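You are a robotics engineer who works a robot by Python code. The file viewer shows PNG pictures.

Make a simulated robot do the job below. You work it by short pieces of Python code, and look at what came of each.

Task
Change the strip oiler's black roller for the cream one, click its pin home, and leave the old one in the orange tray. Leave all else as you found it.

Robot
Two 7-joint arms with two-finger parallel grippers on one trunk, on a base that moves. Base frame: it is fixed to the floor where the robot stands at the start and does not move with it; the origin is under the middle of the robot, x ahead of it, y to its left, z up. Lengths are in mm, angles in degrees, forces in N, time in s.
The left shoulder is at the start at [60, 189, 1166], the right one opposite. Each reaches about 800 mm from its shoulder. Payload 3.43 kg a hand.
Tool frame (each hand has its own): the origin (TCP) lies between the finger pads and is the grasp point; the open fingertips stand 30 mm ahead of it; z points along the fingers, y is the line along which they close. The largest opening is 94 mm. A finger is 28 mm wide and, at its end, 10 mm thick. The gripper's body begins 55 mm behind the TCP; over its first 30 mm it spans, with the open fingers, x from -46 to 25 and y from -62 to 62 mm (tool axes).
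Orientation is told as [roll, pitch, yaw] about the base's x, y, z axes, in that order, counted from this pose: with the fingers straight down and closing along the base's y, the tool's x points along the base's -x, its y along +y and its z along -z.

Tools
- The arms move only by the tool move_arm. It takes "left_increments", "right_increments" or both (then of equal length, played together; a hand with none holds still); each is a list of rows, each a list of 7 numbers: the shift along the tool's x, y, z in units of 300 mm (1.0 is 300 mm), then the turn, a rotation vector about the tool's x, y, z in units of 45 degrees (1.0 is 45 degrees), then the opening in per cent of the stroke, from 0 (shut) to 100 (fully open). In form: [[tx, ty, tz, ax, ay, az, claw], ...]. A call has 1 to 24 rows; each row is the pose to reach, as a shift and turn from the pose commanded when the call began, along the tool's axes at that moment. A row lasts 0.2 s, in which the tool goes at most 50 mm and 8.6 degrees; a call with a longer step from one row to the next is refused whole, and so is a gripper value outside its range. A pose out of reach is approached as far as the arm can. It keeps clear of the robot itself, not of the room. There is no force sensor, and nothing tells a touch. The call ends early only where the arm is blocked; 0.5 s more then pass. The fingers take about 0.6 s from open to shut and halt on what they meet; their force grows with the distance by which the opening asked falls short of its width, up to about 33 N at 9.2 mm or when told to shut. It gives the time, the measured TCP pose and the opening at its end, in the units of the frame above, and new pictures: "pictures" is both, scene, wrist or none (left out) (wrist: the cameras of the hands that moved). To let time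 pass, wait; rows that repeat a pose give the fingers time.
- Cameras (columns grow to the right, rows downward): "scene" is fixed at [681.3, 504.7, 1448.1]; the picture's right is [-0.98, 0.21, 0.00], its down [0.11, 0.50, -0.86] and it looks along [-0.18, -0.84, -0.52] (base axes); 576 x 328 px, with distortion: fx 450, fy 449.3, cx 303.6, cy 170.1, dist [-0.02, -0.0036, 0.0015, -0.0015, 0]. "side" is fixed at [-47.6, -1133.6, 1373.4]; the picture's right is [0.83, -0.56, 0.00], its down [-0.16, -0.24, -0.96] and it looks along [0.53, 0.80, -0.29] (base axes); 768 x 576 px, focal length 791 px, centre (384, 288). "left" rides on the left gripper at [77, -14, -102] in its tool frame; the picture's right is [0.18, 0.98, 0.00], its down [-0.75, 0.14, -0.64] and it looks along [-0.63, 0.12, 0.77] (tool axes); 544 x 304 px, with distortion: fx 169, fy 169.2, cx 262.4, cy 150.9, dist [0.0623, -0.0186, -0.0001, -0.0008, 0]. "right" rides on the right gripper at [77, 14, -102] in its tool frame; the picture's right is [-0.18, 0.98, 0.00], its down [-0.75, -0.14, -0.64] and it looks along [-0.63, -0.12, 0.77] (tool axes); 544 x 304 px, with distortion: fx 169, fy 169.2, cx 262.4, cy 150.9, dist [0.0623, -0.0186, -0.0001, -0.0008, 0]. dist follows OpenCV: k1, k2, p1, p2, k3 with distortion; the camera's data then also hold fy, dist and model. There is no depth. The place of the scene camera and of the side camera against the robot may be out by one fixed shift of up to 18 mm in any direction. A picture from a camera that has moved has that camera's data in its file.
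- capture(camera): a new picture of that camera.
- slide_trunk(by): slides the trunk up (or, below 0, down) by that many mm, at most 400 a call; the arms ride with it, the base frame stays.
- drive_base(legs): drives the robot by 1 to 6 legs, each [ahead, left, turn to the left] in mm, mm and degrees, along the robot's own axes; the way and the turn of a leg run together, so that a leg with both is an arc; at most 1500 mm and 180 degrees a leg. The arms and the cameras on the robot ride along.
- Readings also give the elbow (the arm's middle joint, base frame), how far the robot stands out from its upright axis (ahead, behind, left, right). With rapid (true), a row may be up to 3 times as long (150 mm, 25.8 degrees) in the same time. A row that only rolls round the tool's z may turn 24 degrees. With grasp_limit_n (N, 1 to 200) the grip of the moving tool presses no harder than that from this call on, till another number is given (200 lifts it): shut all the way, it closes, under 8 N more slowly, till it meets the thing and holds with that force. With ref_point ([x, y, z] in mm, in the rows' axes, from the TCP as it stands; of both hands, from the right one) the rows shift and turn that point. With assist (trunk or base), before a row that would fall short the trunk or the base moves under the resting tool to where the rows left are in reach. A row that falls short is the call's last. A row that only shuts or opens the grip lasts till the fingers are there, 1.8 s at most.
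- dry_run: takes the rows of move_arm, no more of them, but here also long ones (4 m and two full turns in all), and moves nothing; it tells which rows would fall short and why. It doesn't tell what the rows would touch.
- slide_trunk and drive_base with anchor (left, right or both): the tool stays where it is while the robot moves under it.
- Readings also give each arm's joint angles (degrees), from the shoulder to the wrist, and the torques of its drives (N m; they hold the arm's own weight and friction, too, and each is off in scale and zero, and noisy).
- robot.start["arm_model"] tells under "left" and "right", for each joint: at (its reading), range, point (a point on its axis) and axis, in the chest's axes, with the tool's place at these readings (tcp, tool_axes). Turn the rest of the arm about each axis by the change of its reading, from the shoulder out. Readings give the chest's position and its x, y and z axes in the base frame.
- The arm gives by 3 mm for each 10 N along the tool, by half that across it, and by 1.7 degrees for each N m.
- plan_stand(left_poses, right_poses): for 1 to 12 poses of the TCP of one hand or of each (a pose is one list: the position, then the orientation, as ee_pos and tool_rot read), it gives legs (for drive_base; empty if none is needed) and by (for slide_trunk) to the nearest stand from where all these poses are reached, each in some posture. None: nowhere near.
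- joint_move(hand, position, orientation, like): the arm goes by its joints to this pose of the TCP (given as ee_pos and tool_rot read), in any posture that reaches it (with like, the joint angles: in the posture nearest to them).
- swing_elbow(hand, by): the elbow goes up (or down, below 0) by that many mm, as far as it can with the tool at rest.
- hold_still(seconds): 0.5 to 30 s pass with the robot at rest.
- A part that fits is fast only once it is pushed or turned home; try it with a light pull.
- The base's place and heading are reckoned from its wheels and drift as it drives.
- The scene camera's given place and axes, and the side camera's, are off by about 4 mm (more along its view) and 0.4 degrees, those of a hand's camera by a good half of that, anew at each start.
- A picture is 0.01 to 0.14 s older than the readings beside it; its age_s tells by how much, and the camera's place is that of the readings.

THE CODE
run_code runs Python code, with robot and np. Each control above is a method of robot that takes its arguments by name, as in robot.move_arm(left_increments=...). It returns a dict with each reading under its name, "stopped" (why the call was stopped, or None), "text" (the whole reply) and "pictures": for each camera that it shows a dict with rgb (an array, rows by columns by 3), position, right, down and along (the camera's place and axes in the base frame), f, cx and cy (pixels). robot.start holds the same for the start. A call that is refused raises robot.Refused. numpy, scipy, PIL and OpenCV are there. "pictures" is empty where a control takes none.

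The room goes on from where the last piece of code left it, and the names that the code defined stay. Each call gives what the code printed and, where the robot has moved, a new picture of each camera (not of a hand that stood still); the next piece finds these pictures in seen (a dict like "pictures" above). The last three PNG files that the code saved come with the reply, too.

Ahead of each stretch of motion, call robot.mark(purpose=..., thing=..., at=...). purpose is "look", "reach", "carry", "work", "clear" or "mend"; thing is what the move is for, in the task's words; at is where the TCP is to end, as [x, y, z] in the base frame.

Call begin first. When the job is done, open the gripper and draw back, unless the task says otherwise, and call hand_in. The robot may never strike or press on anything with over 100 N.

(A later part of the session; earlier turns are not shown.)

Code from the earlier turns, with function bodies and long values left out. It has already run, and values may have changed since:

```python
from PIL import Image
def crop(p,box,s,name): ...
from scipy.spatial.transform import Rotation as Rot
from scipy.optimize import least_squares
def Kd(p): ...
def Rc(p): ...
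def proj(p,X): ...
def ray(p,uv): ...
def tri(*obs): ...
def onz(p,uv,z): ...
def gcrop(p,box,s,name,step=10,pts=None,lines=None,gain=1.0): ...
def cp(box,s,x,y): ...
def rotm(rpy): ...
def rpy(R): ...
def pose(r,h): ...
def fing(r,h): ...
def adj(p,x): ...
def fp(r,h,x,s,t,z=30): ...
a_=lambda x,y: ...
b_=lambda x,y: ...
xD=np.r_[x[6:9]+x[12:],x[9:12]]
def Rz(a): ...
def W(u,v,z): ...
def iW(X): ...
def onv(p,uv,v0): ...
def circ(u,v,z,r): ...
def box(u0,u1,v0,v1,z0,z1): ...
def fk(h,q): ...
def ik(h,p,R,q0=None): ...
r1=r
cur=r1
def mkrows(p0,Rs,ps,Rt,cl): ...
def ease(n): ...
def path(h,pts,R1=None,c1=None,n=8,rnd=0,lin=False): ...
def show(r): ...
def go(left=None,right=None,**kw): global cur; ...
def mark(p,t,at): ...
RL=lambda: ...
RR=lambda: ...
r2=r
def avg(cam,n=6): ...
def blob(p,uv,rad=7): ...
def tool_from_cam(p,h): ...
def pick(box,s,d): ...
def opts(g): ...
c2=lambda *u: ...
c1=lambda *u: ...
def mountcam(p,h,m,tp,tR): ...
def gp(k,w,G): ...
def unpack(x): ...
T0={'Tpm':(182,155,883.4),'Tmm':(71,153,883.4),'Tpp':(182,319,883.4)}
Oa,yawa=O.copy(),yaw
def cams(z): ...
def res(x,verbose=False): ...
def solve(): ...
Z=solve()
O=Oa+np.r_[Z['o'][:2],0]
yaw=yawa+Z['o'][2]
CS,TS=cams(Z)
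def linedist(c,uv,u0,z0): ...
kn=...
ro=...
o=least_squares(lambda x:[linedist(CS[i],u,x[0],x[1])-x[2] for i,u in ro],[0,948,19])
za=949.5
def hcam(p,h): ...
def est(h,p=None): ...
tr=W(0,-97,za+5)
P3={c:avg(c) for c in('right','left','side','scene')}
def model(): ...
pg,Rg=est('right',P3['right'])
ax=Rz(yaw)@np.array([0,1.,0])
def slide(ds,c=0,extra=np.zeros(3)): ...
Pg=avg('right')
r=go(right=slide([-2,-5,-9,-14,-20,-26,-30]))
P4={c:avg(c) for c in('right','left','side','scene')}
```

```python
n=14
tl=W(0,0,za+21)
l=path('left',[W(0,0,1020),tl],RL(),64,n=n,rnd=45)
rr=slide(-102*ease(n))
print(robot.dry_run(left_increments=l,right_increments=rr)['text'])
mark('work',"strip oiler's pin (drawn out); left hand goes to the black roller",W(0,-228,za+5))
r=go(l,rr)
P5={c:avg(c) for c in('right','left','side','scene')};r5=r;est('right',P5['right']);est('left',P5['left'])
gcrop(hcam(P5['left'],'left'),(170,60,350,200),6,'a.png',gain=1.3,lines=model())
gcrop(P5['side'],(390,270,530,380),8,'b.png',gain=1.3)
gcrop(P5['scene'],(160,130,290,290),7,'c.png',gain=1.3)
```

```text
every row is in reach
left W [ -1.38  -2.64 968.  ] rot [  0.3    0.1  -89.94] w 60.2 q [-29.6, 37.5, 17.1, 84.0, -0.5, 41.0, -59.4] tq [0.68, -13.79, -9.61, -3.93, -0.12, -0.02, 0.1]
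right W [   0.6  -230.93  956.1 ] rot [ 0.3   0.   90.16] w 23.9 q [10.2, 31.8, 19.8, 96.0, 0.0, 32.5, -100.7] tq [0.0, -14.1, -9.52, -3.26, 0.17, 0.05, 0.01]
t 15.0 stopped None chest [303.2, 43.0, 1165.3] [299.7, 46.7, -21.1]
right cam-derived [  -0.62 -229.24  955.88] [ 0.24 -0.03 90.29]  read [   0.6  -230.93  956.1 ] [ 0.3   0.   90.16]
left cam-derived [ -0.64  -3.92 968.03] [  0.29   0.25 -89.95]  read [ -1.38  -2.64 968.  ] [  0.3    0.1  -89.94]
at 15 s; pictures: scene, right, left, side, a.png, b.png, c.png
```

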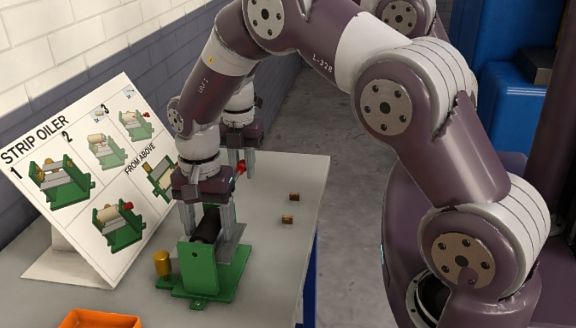

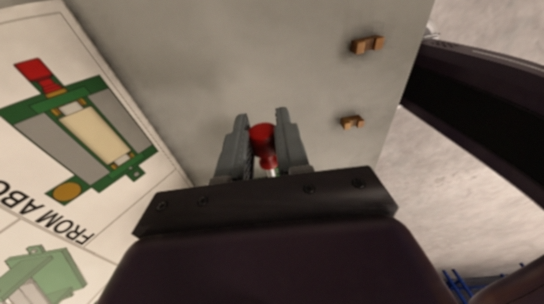

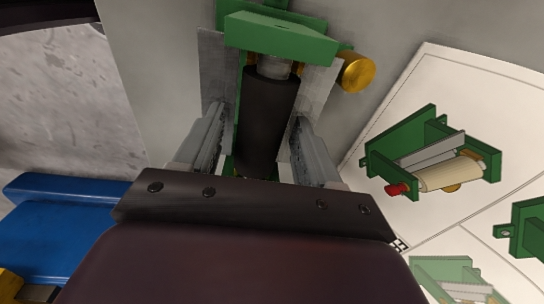

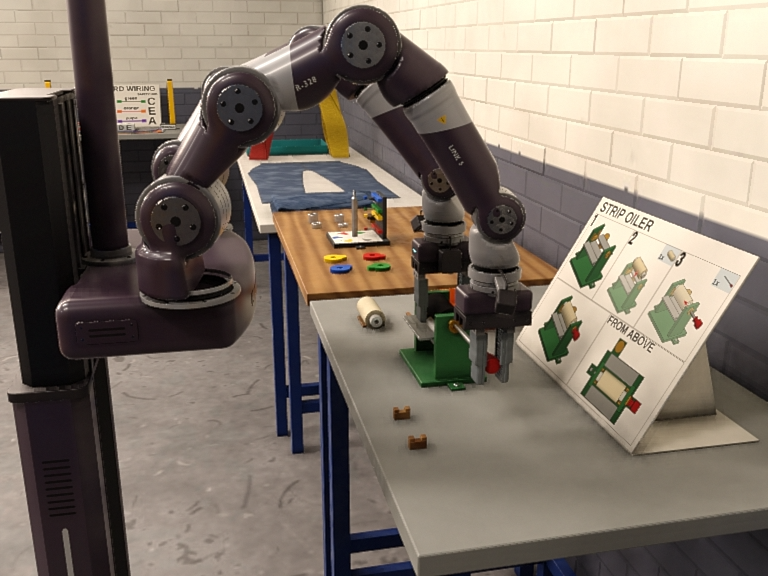

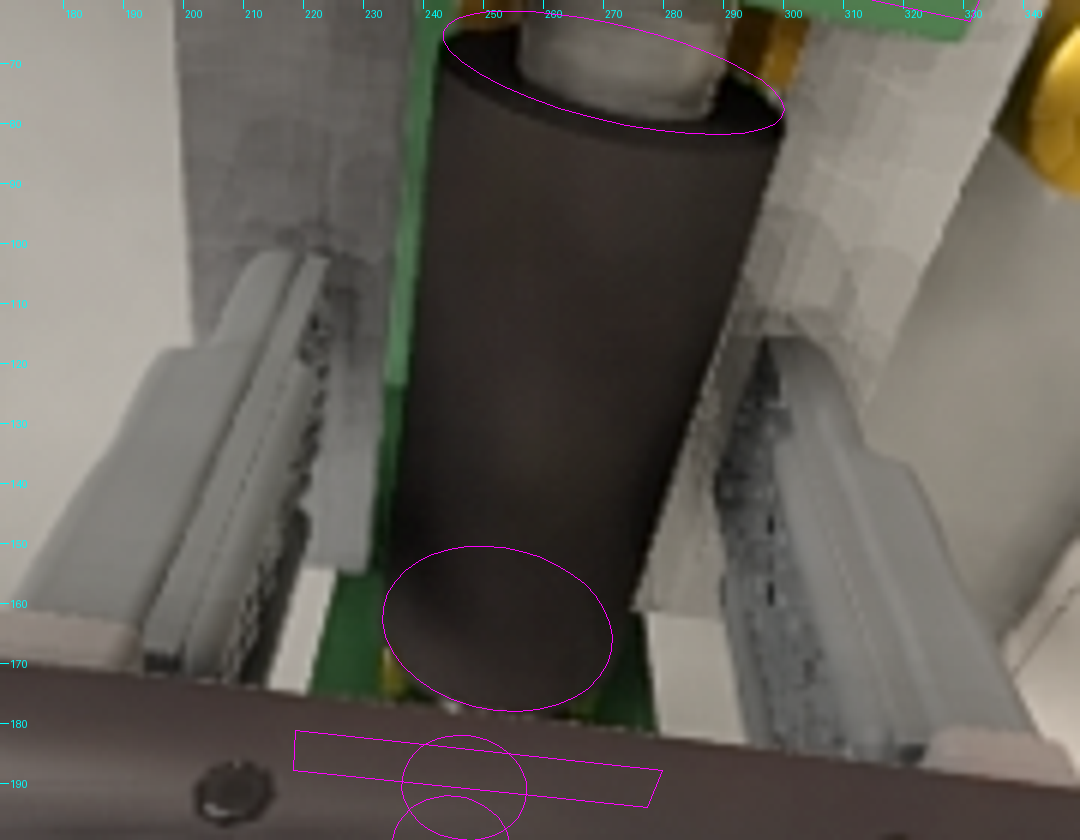

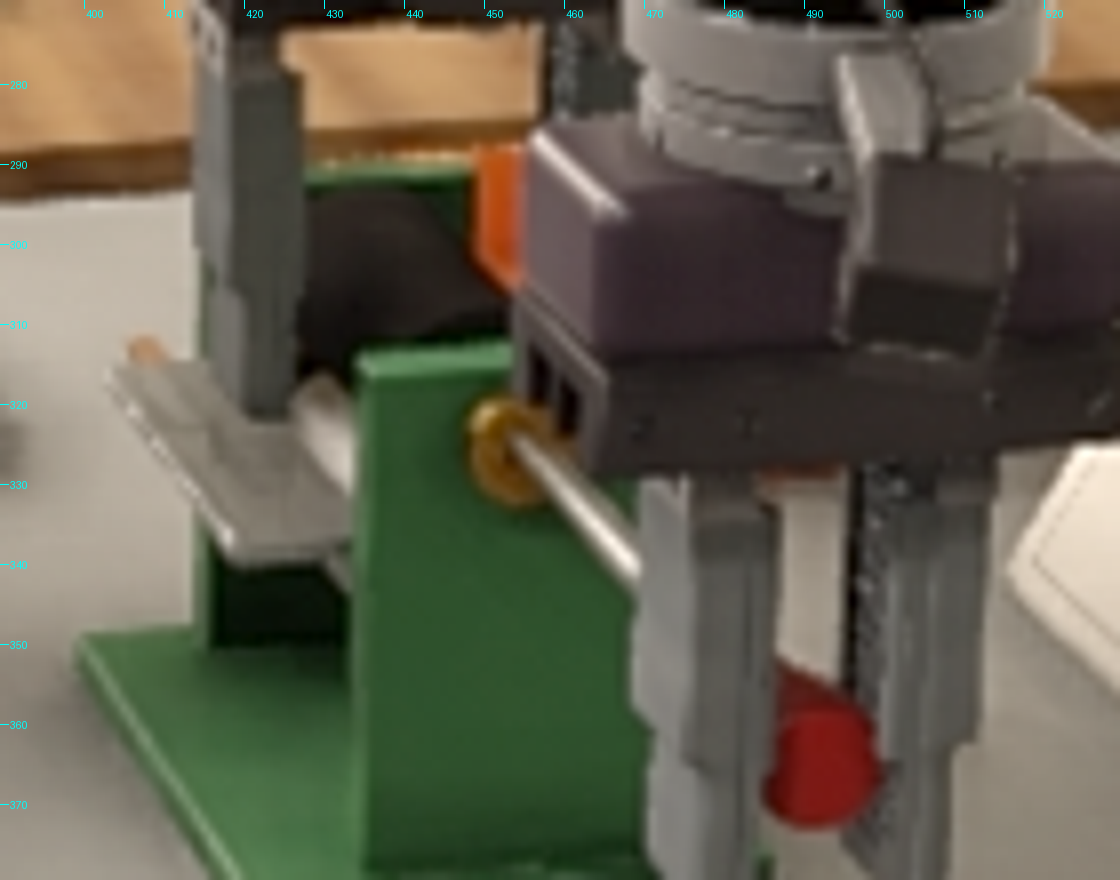

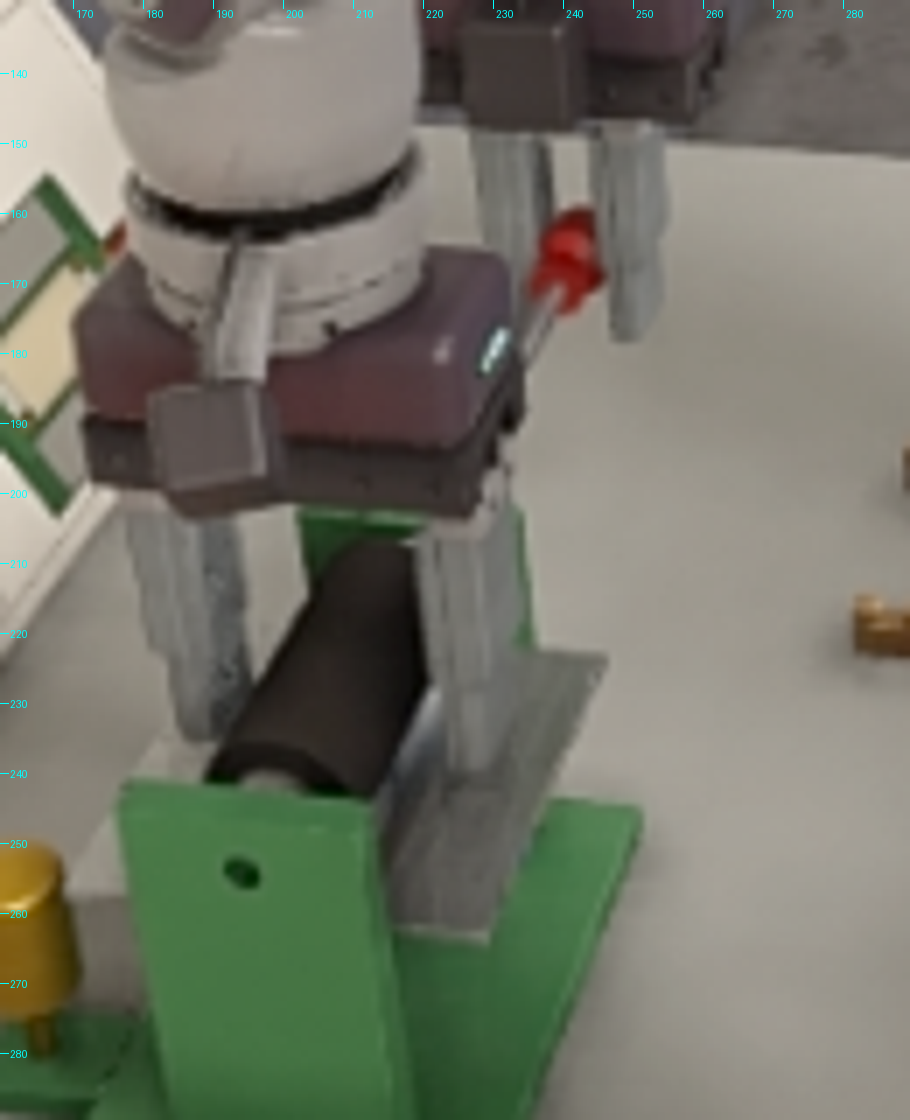

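```python
gcrop(P5['left'],(200,0,360,110),7,'a.png',gain=1.6)
gcrop(CS[3],(270,70,360,150),12,'b.png',gain=1.0)
gcrop(CS[2],(450,0,544,60),12,'c.png',gain=1.0)
for k,v in zip(T0,Z['T']):print(k,np.array(T0[k])+v)
print('tray Tmp',iW(onz(CS[2],cp((290,0),5,1103,491),883)))
```

```text
Tpm [181.99 153.39 884.71]
Tmm [ 70.46 150.33 882.86]
Tpp [183.95 321.41 882.55]
tray Tmp [ 70.85 319.04 883.  ]
at 15 s; pictures: a.png, b.png, c.png
```

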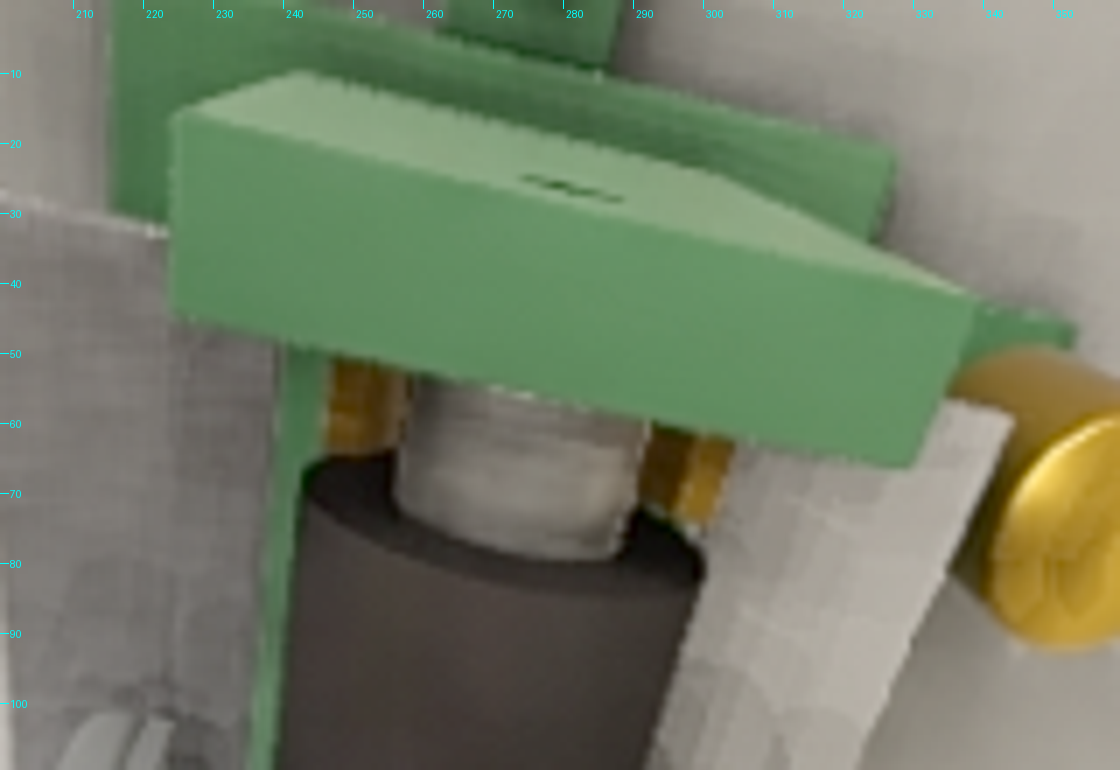

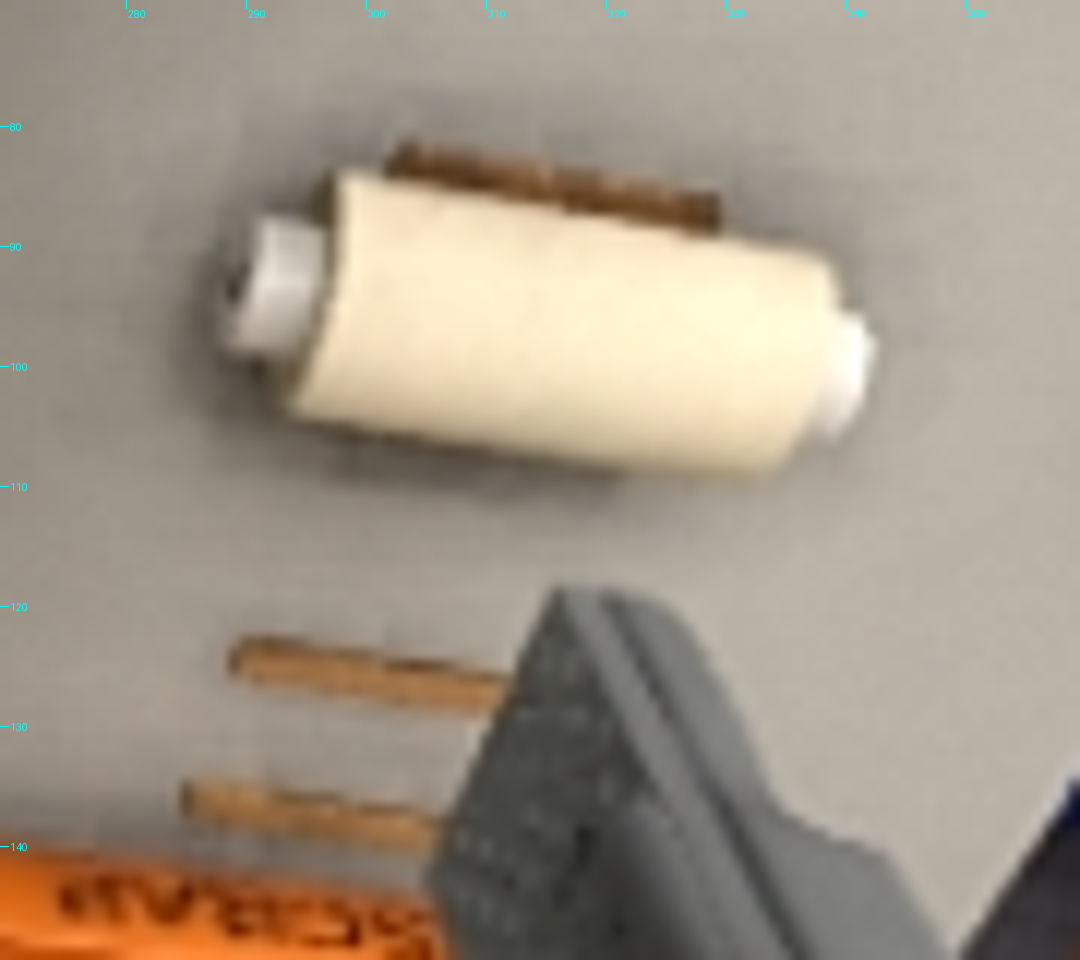

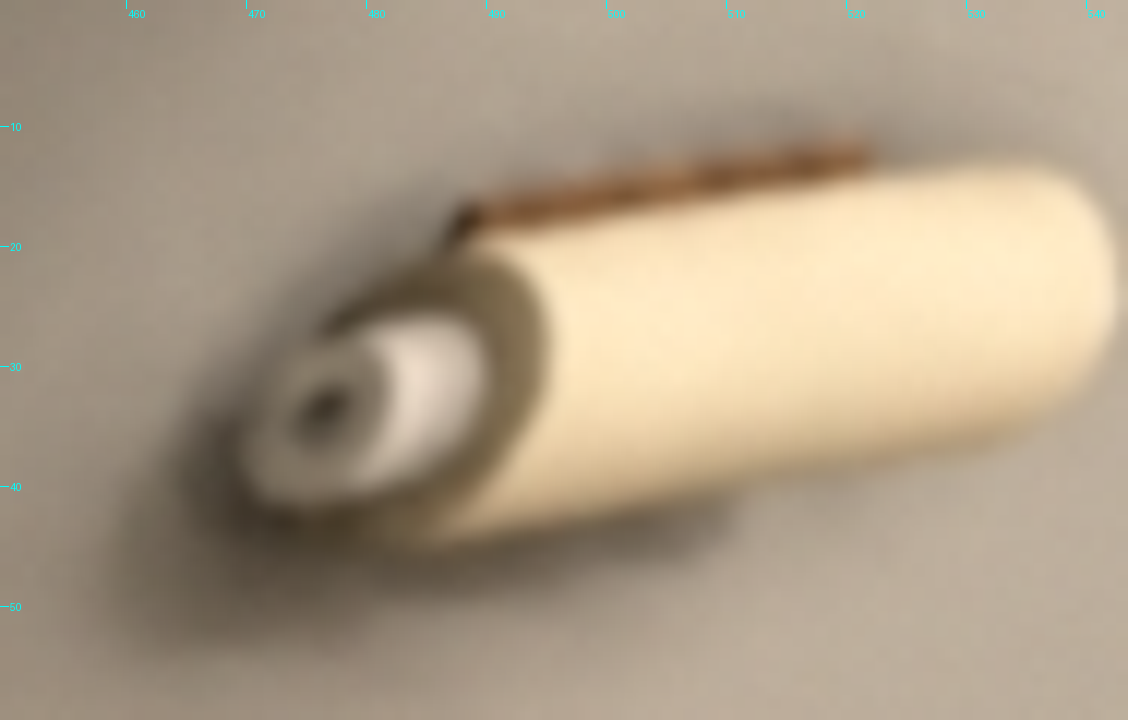

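```python
X,e=tri((CS[2],cp((450,0),12,325,405)),(CS[5],cp((345,285),16,500,585)),(CS[3],cp((270,70),12,236,285)));print('cream hub end',iW(X),e)
print('cream far end',iW(onz(CS[3],cp((270,70),12,850,378),X[2])))
print('tray floor',onv(CS[5],b_(920,212),319),onv(CS[2],cp((290,0),5,908,665),319))
mark('reach',"black roller",W(0,-3,968))
p,R=est('left',P5['left'])
d=R.T@(Rz(yaw)@np.array([0.7,0,0]))/300
r=go(left=[[*map(float,d),0,0,0,0]]);rb=r
Pb=avg('left');est('left',Pb)
mark('carry',"black roller",W(127,236,893))
r=go(left=path('left',[pose(cur,'left')[0]+[0,0,56]],n=6))
P6={c:avg(c) for c in('left','side','scene')};est('left',P6['left'])
gcrop(Pb,(190,0,360,190),5,'a.png',gain=1.6)
gcrop(P6['left'],(190,0,360,190),5,'b.png',gain=1.6)
gcrop(P6['scene'],(160,150,270,290),8,'c.png',gain=1.4)
```

```text
cream hub end [-70.6  193.1  871.14] [0.73 0.88 1.2 ]
cream far end [-71.39 304.52 871.14]
tray floor [182.54 319.   852.72] [181.06 319.   855.34]
left cam-derived [ -0.64  -3.92 968.03] [  0.29   0.25 -89.95]  read [ -1.38  -2.64 968.  ] [  0.3    0.1  -89.94]
left W [  0.07  -2.52 969.3 ] rot [  0.3    0.   -89.94] w 37.9 q [-29.5, 37.7, 17.0, 83.8, -0.2, 41.2, -59.9] tq [0.63, -13.26, -9.68, -4.5, -0.17, 0.04, 0.1]
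right W [   0.73 -230.13  954.9 ] rot [ 0.4  -0.1  90.26] w 23.9 q [10.2, 32.0, 19.8, 95.8, 0.1, 32.6, -101.0] tq [0.03, -14.77, -9.57, -3.44, 0.19, -0.22, 0.12]
t 15.6 stopped None chest [303.2, 43.1, 1165.2] [299.7, 46.7, -21.1]
left cam-derived [  0.98  -3.55 968.01] [  0.21   0.03 -89.94]  read [  0.07  -2.52 969.3 ] [  0.3    0.   -89.94]
left W [  -0.33   -3.42 1025.4 ] rot [  0.3    0.   -89.94] w 37.9 q [-29.4, 32.6, 14.2, 84.4, -0.2, 48.6, -60.0] tq [0.4, -12.66, -9.97, -4.79, -0.19, 0.05, 0.13]
right W [   0.73 -230.13  954.9 ] rot [ 0.4  -0.1  90.26] w 23.6 q [10.2, 32.0, 19.8, 95.8, 0.0, 32.6, -100.9] tq [0.19, -14.51, -9.7, -3.48, 0.19, -0.11, 0.1]
t 17.2 stopped None chest [303.1, 43.2, 1165.2] [299.7, 46.7, -21.1]
left cam-derived [  -0.87   -4.35 1025.65] [  0.13   0.06 -89.93]  read [  -0.33   -3.42 1025.4 ] [  0.3    0.   -89.94]
at 17 s; pictures: scene, left, side, a.png, b.png, c.png
```

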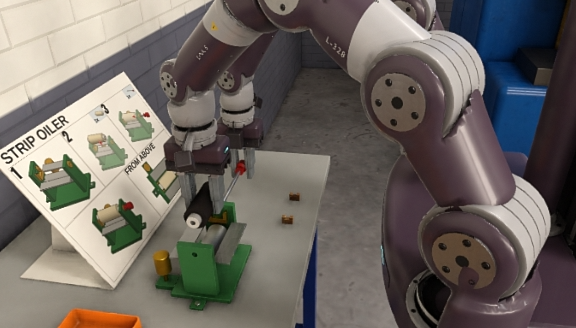

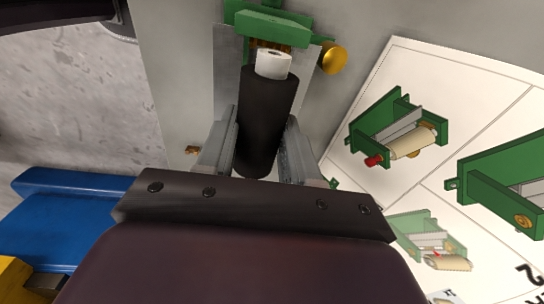

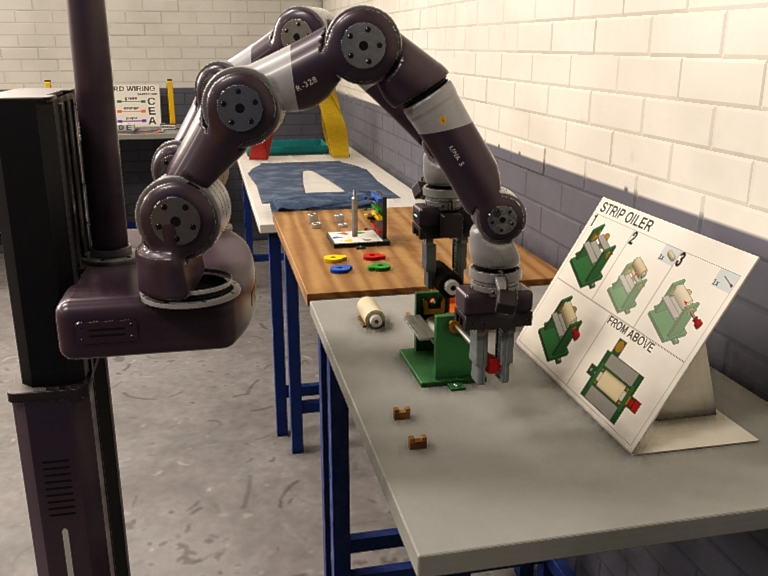

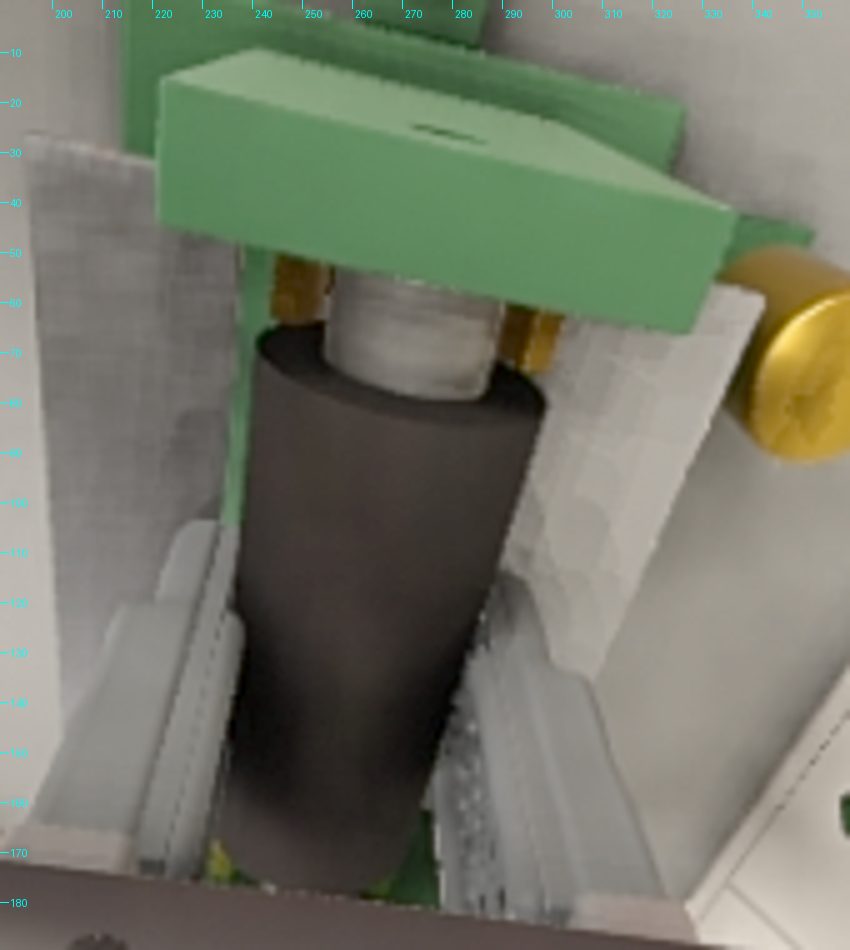

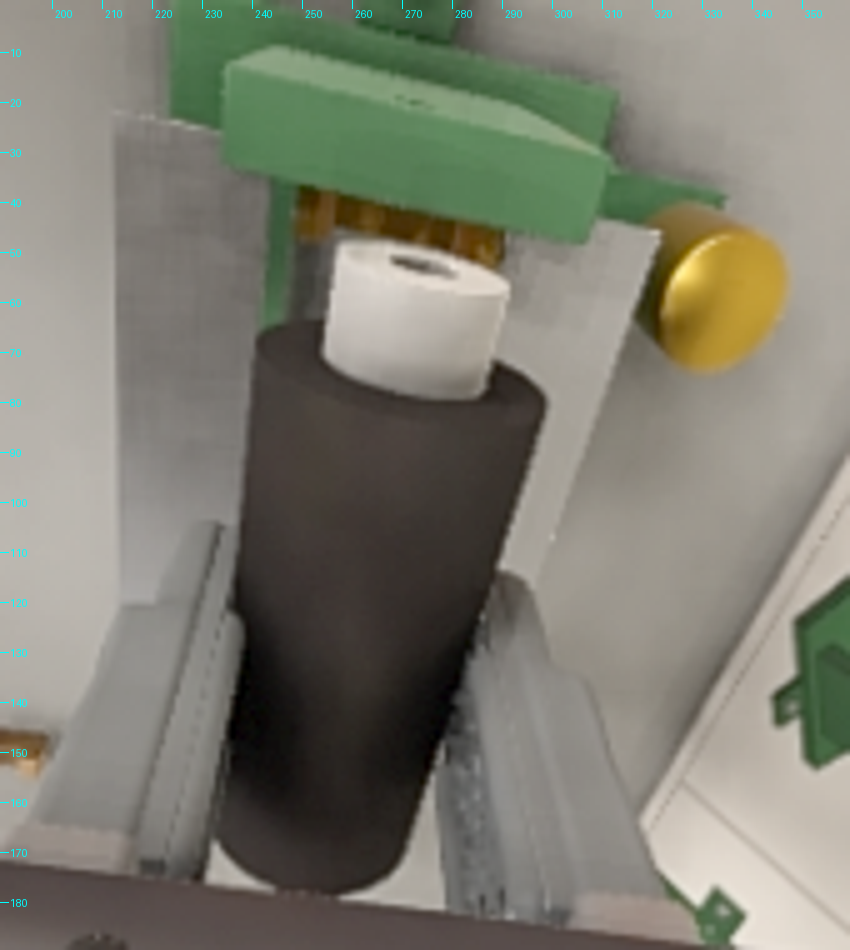

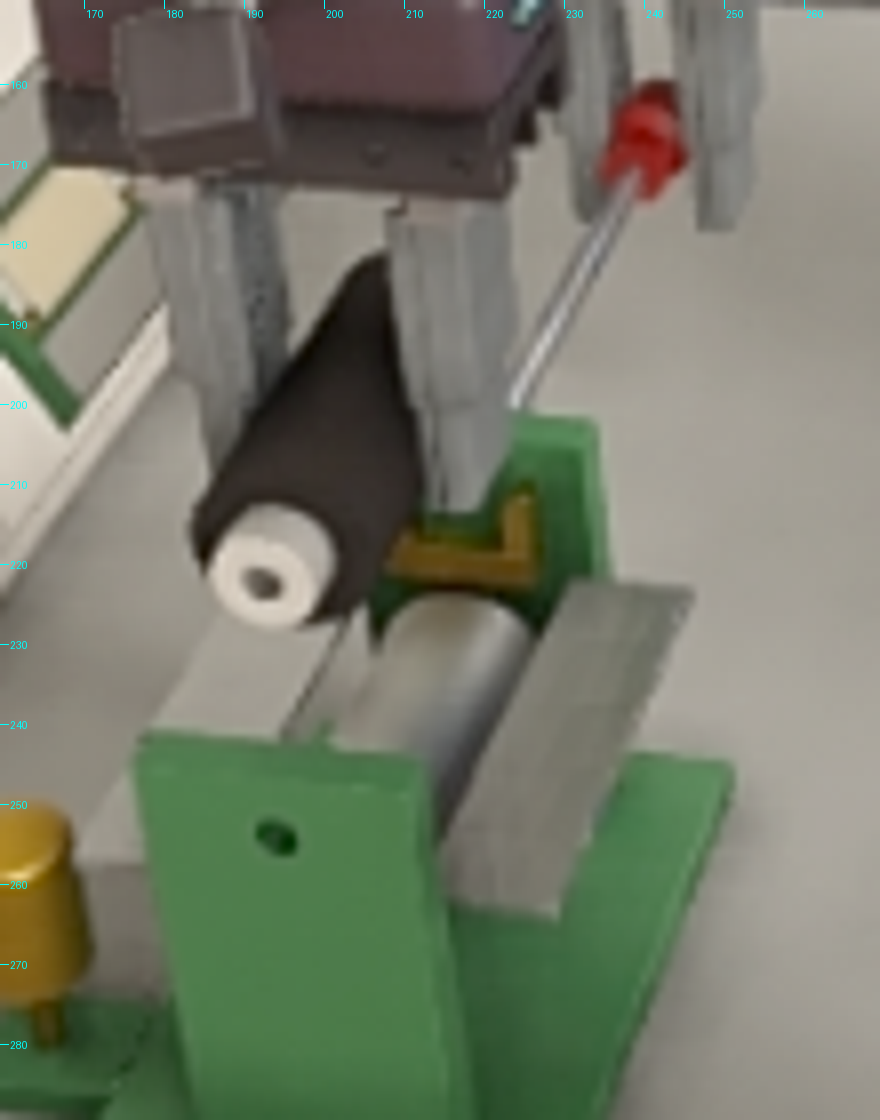

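```python
tl=W(124,233,895)
l=path('left',[W(60,130,1024),W(124,233,975),tl],RL(),n=14,rnd=50)
print(robot.dry_run(left_increments=l)['text'])
mark('carry',"black roller into the orange tray",tl)
r=go(left=l)
P7={c:avg(c) for c in('left','side','scene')};est('left',P7['left'])
gcrop(P7['left'],(100,0,440,200),4,'a.png',gain=1.3)
gcrop(P7['side'],(390,240,530,350),8,'b.png',gain=1.3)
```

```text
every row is in reach
left W [124.83 235.73 894.8 ] rot [ -0.3   -0.2  -89.94] w 37.9 q [1.8, 59.2, 12.7, 61.8, 0.2, 46.3, -91.5] tq [0.73, -16.92, -10.08, -4.17, -0.07, -0.1, 0.12]
right W [   1.94 -227.96  955.7 ] rot [ 0.4  -0.1  90.26] w 23.6 q [10.2, 31.8, 19.8, 95.9, 0.1, 32.5, -101.0] tq [0.02, -13.83, -9.64, -3.59, 0.07, -0.18, 0.16]
t 20.4 stopped None chest [303.9, 43.7, 1165.0] [299.7, 46.7, -21.1]
left cam-derived [124.8  233.7  894.28] [ -0.26  -0.03 -89.94]  read [124.83 235.73 894.8 ] [ -0.3   -0.2  -89.94]
at 20 s; pictures: scene, left, side, a.png, b.png
```

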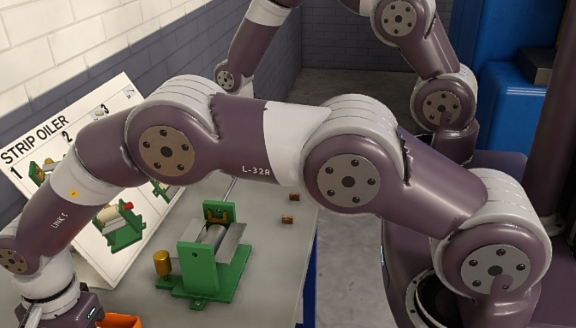

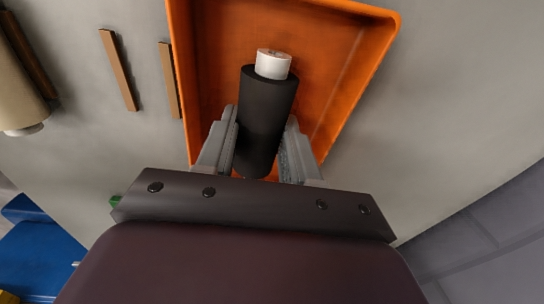

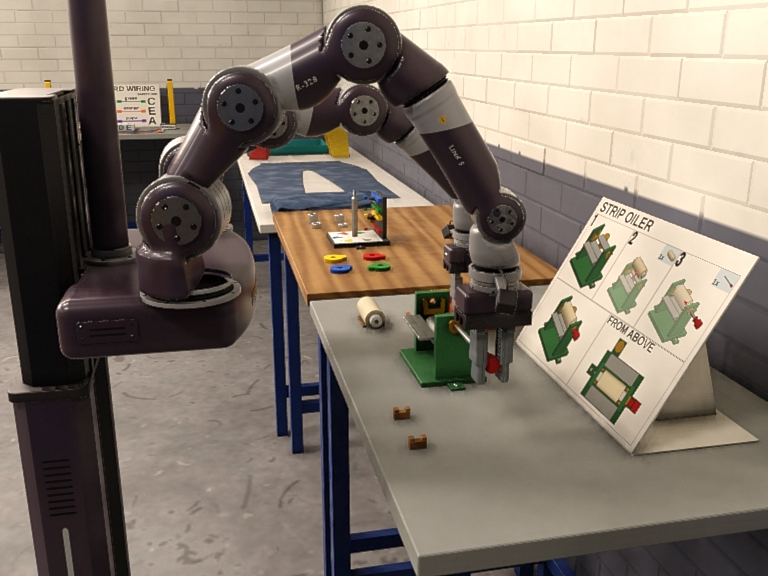

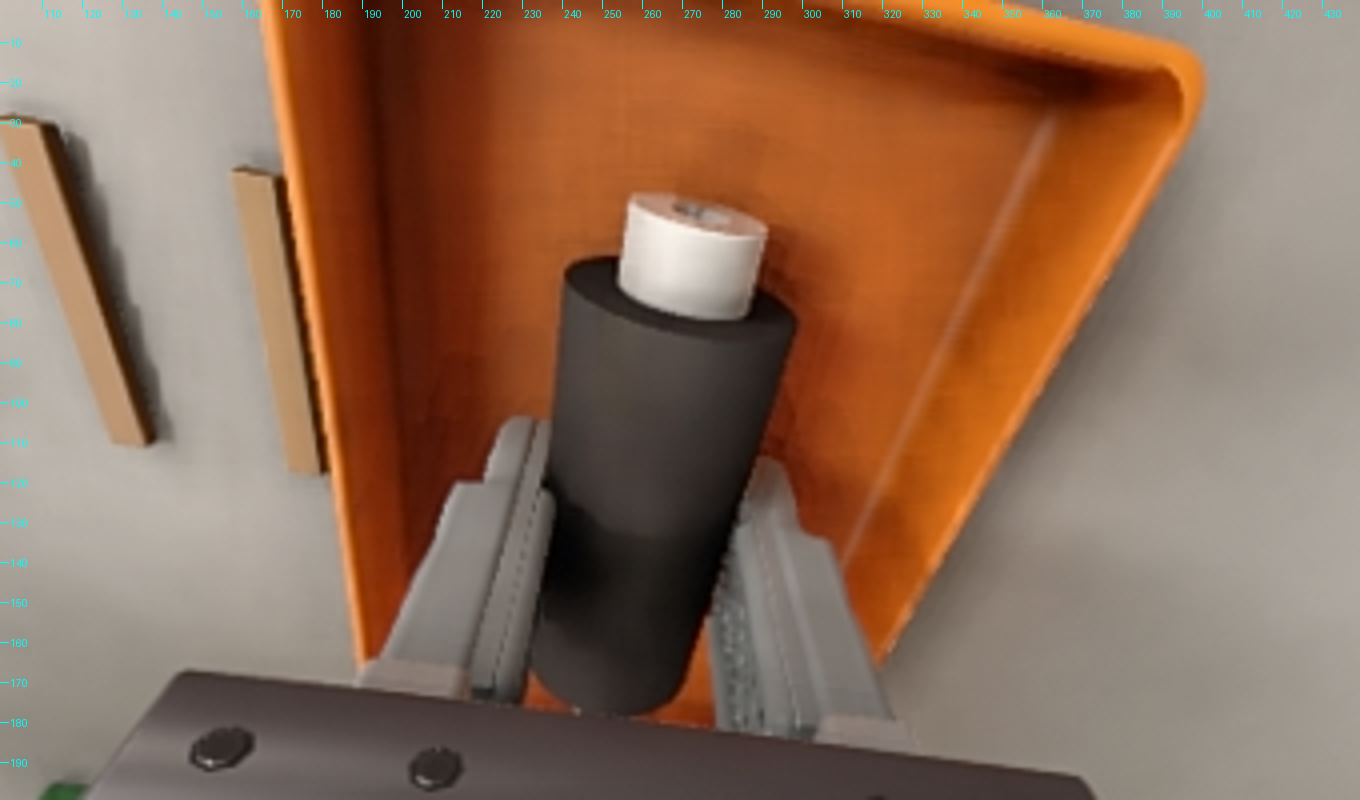

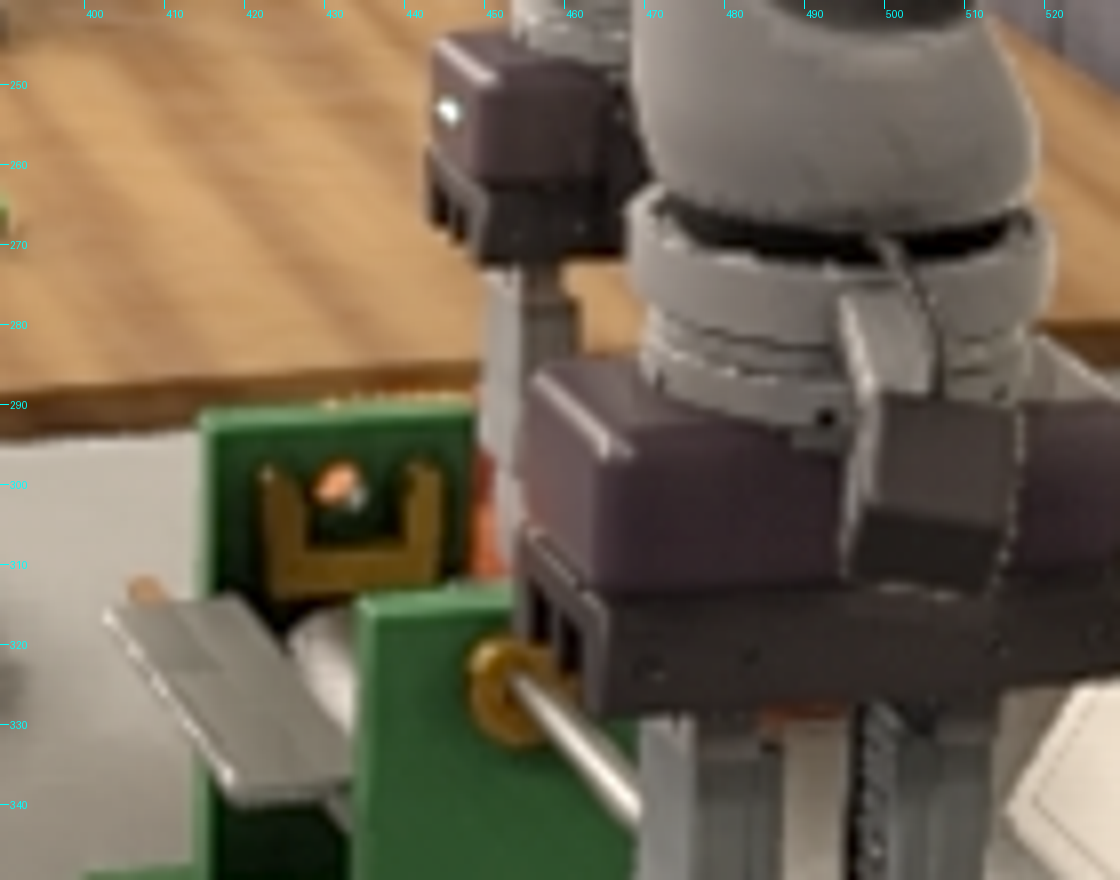

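```python
c7=hcam(P7['left'],'left')
def onu(p,uv,u0):
    o,d=ray(p,uv);o=iW(o);d=d@Rz(yaw);return o+d*(u0-o[0])/d[0]
print('floor fillet',onu(c7,cp((100,0),4,1000,215),179))
a,e=tri((c7,cp((100,0),4,111,443)),(CS[3],cp((270,70),12,240,650)));print('chock top',iW(a),e)
mark('clear',"black roller in the orange tray",W(124,233,950))
r=go(left=[[0,0,1.2/300,0,0,0,30],[0,0,1.2/300,0,0,0,48],[0,0,1.2/300,0,0,0,62]])
tl=W(-71,245.3,935)
mark('reach',"cream roller",W(-71,245.3,891))
l=path('left',[W(124,234,958),W(-71,245.3,958),tl],RL(),66,n=12,rnd=30)
r=go(left=l)
P8={c:avg(c) for c in('left','side','scene')};est('left',P8['left'])
cc=np.array([-71,248.5,871.])
def rmodel(c): return [circ(c[0],c[1]+v,c[2],19) for v in(-42.5,42.5)]+[circ(c[0],c[1]+v,c[2],11) for v in(-55,42.5,55)]
gcrop(hcam(P8['left'],'left'),(190,20,340,170),7,'a.png',lines=rmodel(cc))
gcrop(hcam(Pb,'left'),(190,20,340,190),6,'b.png',gain=1.5,lines=rmodel([0,0,948.3]))
```

```text
floor fillet [179.   296.39 856.02]
chock top [  9.22 218.51 855.02] [0.19 0.19]
left W [125.92 234.53 892.1 ] rot [ -0.4   -0.2  -89.94] w 58.6 q [1.8, 59.5, 12.7, 61.7, 0.2, 46.3, -91.4] tq [0.94, -16.36, -10.14, -4.28, -0.11, -0.05, 0.07]
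right W [   1.94 -227.96  955.6 ] rot [ 0.4  -0.1  90.26] w 23.6 q [10.2, 31.9, 19.8, 95.9, 0.1, 32.5, -101.0] tq [0.01, -14.28, -9.63, -3.56, 0.07, -0.16, 0.19]
t 21.3 stopped None chest [303.8, 43.7, 1165.0] [299.7, 46.7, -21.1]
left W [-74.1  245.46 934.8 ] rot [  0.3    0.1  -89.74] w 61.2 q [4.4, 19.4, 32.6, 109.4, -0.1, 18.1, -93.7] tq [0.69, -10.3, -7.81, -2.26, -0.15, -0.03, 0.14]
right W [   2.17 -227.99  955.5 ] rot [ 0.4   0.   90.26] w 23.6 q [10.2, 32.0, 19.8, 95.8, 0.0, 32.6, -100.9] tq [-0.14, -14.84, -9.26, -3.37, 0.04, -0.25, 0.15]
t 24.2 stopped None chest [303.4, 43.9, 1165.0] [299.7, 46.7, -21.1]
left cam-derived [-72.19 243.32 934.93] [  0.44   0.13 -89.86]  read [-74.1  245.46 934.8 ] [  0.3    0.1  -89.74]
at 24 s; pictures: scene, left, side, a.png, b.png
```

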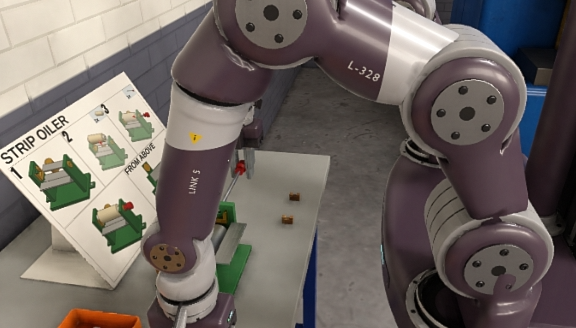

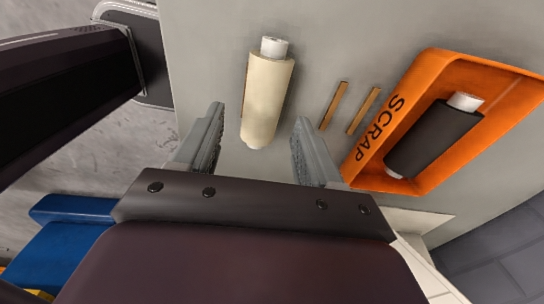

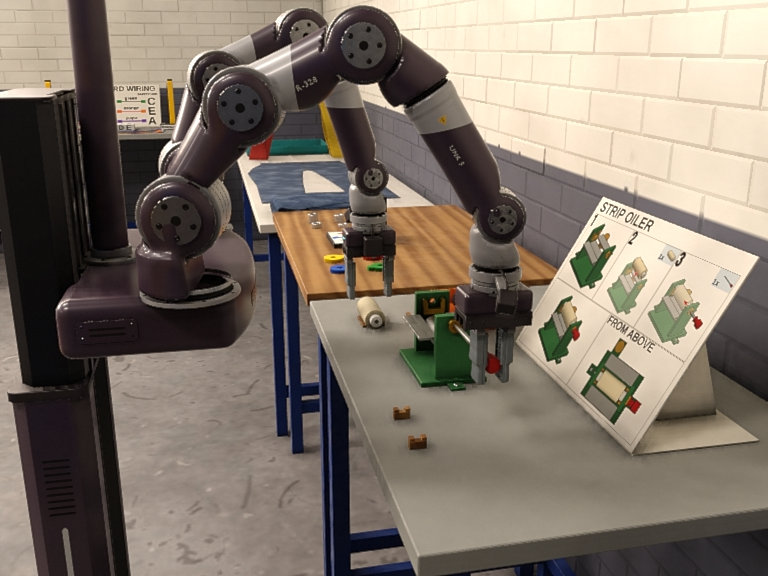

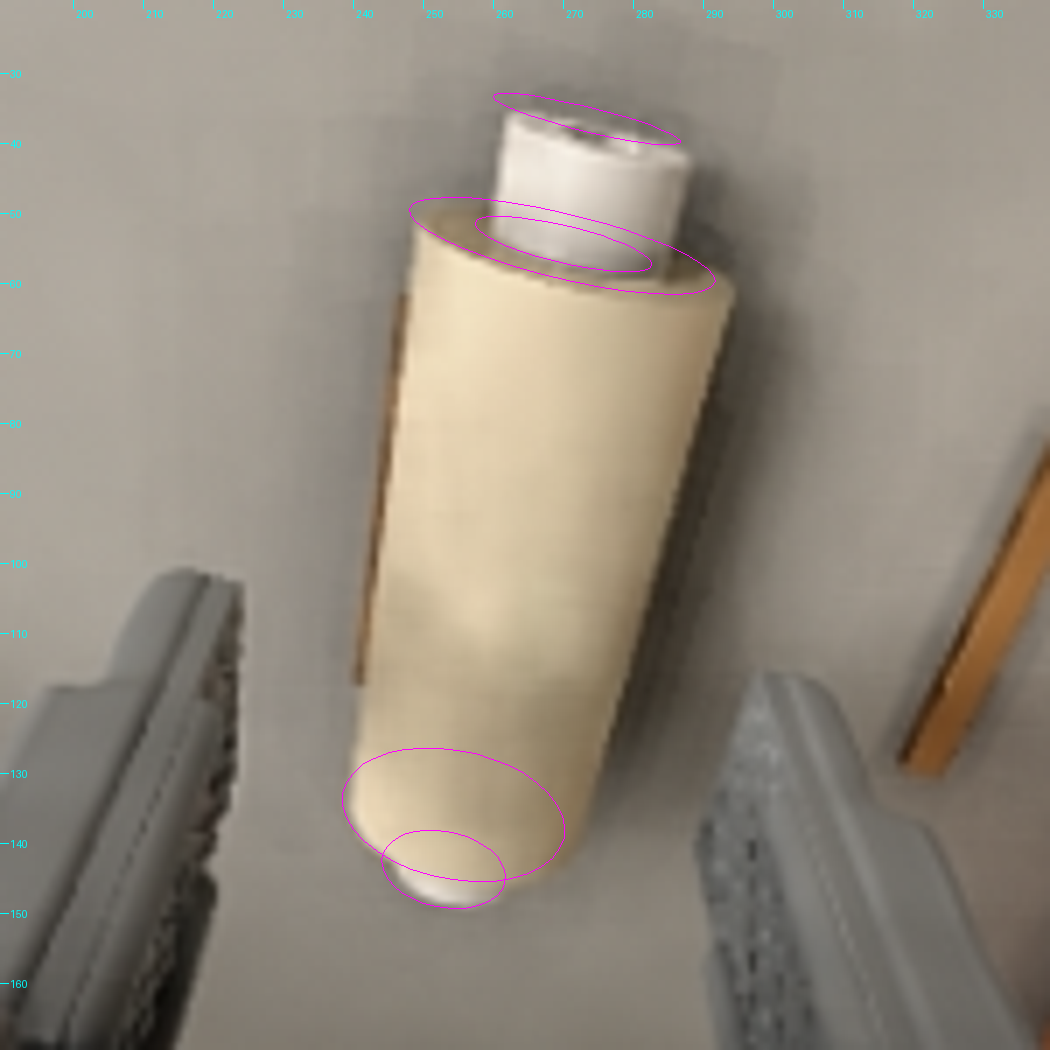

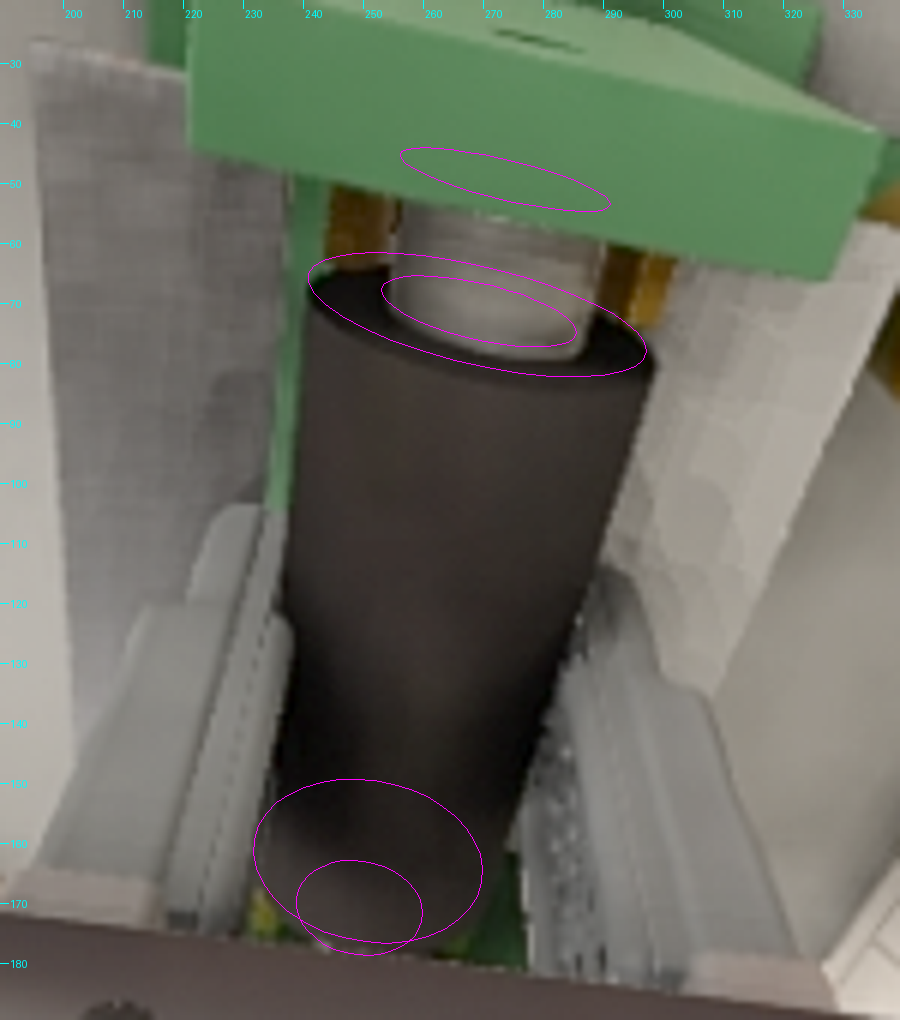

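```python
def rel(h,d): return pose(cur,h)[0]+Rz(yaw)@np.array(d,float)
mark('reach',"cream roller",W(-70,245.6,891))
l=path('left',[rel('left',[2.7,1.6,-44])],rotm([0.15,0.05,yaw-90]) if False else None,56,n=5)
l+=[l[-1][:6]+[0]]
r=go(left=l)
P9=avg('left');est('left',P9)
def sbs(ps,box,s,name,gain=1.4):
    ims=[gcrop(p,box,s,name,gain=gain) for p in ps];w=sum(i.width for i in ims);o=Image.new('RGB',(w,ims[0].height));x=0
    for i in ims:o.paste(i,(x,0));x+=i.width
    o.save(name)
sbs([P6['left'],P9],(215,35,315,190),7,'a.png')
```

```text
left W [-69.93 247.45 891.6 ] rot [  0.3    0.1  -89.74] w 37.8 q [4.8, 26.3, 35.3, 105.2, -0.5, 12.8, -93.7] tq [0.89, -10.48, -7.83, -2.38, -0.11, -0.03, 0.13]
right W [   1.94 -227.96  955.6 ] rot [ 0.4  -0.1  90.26] w 23.6 q [10.2, 32.0, 19.8, 95.8, 0.0, 32.6, -100.9] tq [-0.05, -14.23, -9.43, -3.6, 0.09, -0.12, 0.14]
t 26.4 stopped None chest [302.1, 43.3, 1165.3] [299.7, 46.7, -21.1]
left cam-derived [-69.08 247.84 891.25] [  0.32   0.17 -89.87]  read [-69.93 247.45 891.6 ] [  0.3    0.1  -89.74]
at 26 s; pictures: scene, left, side, a.png
```

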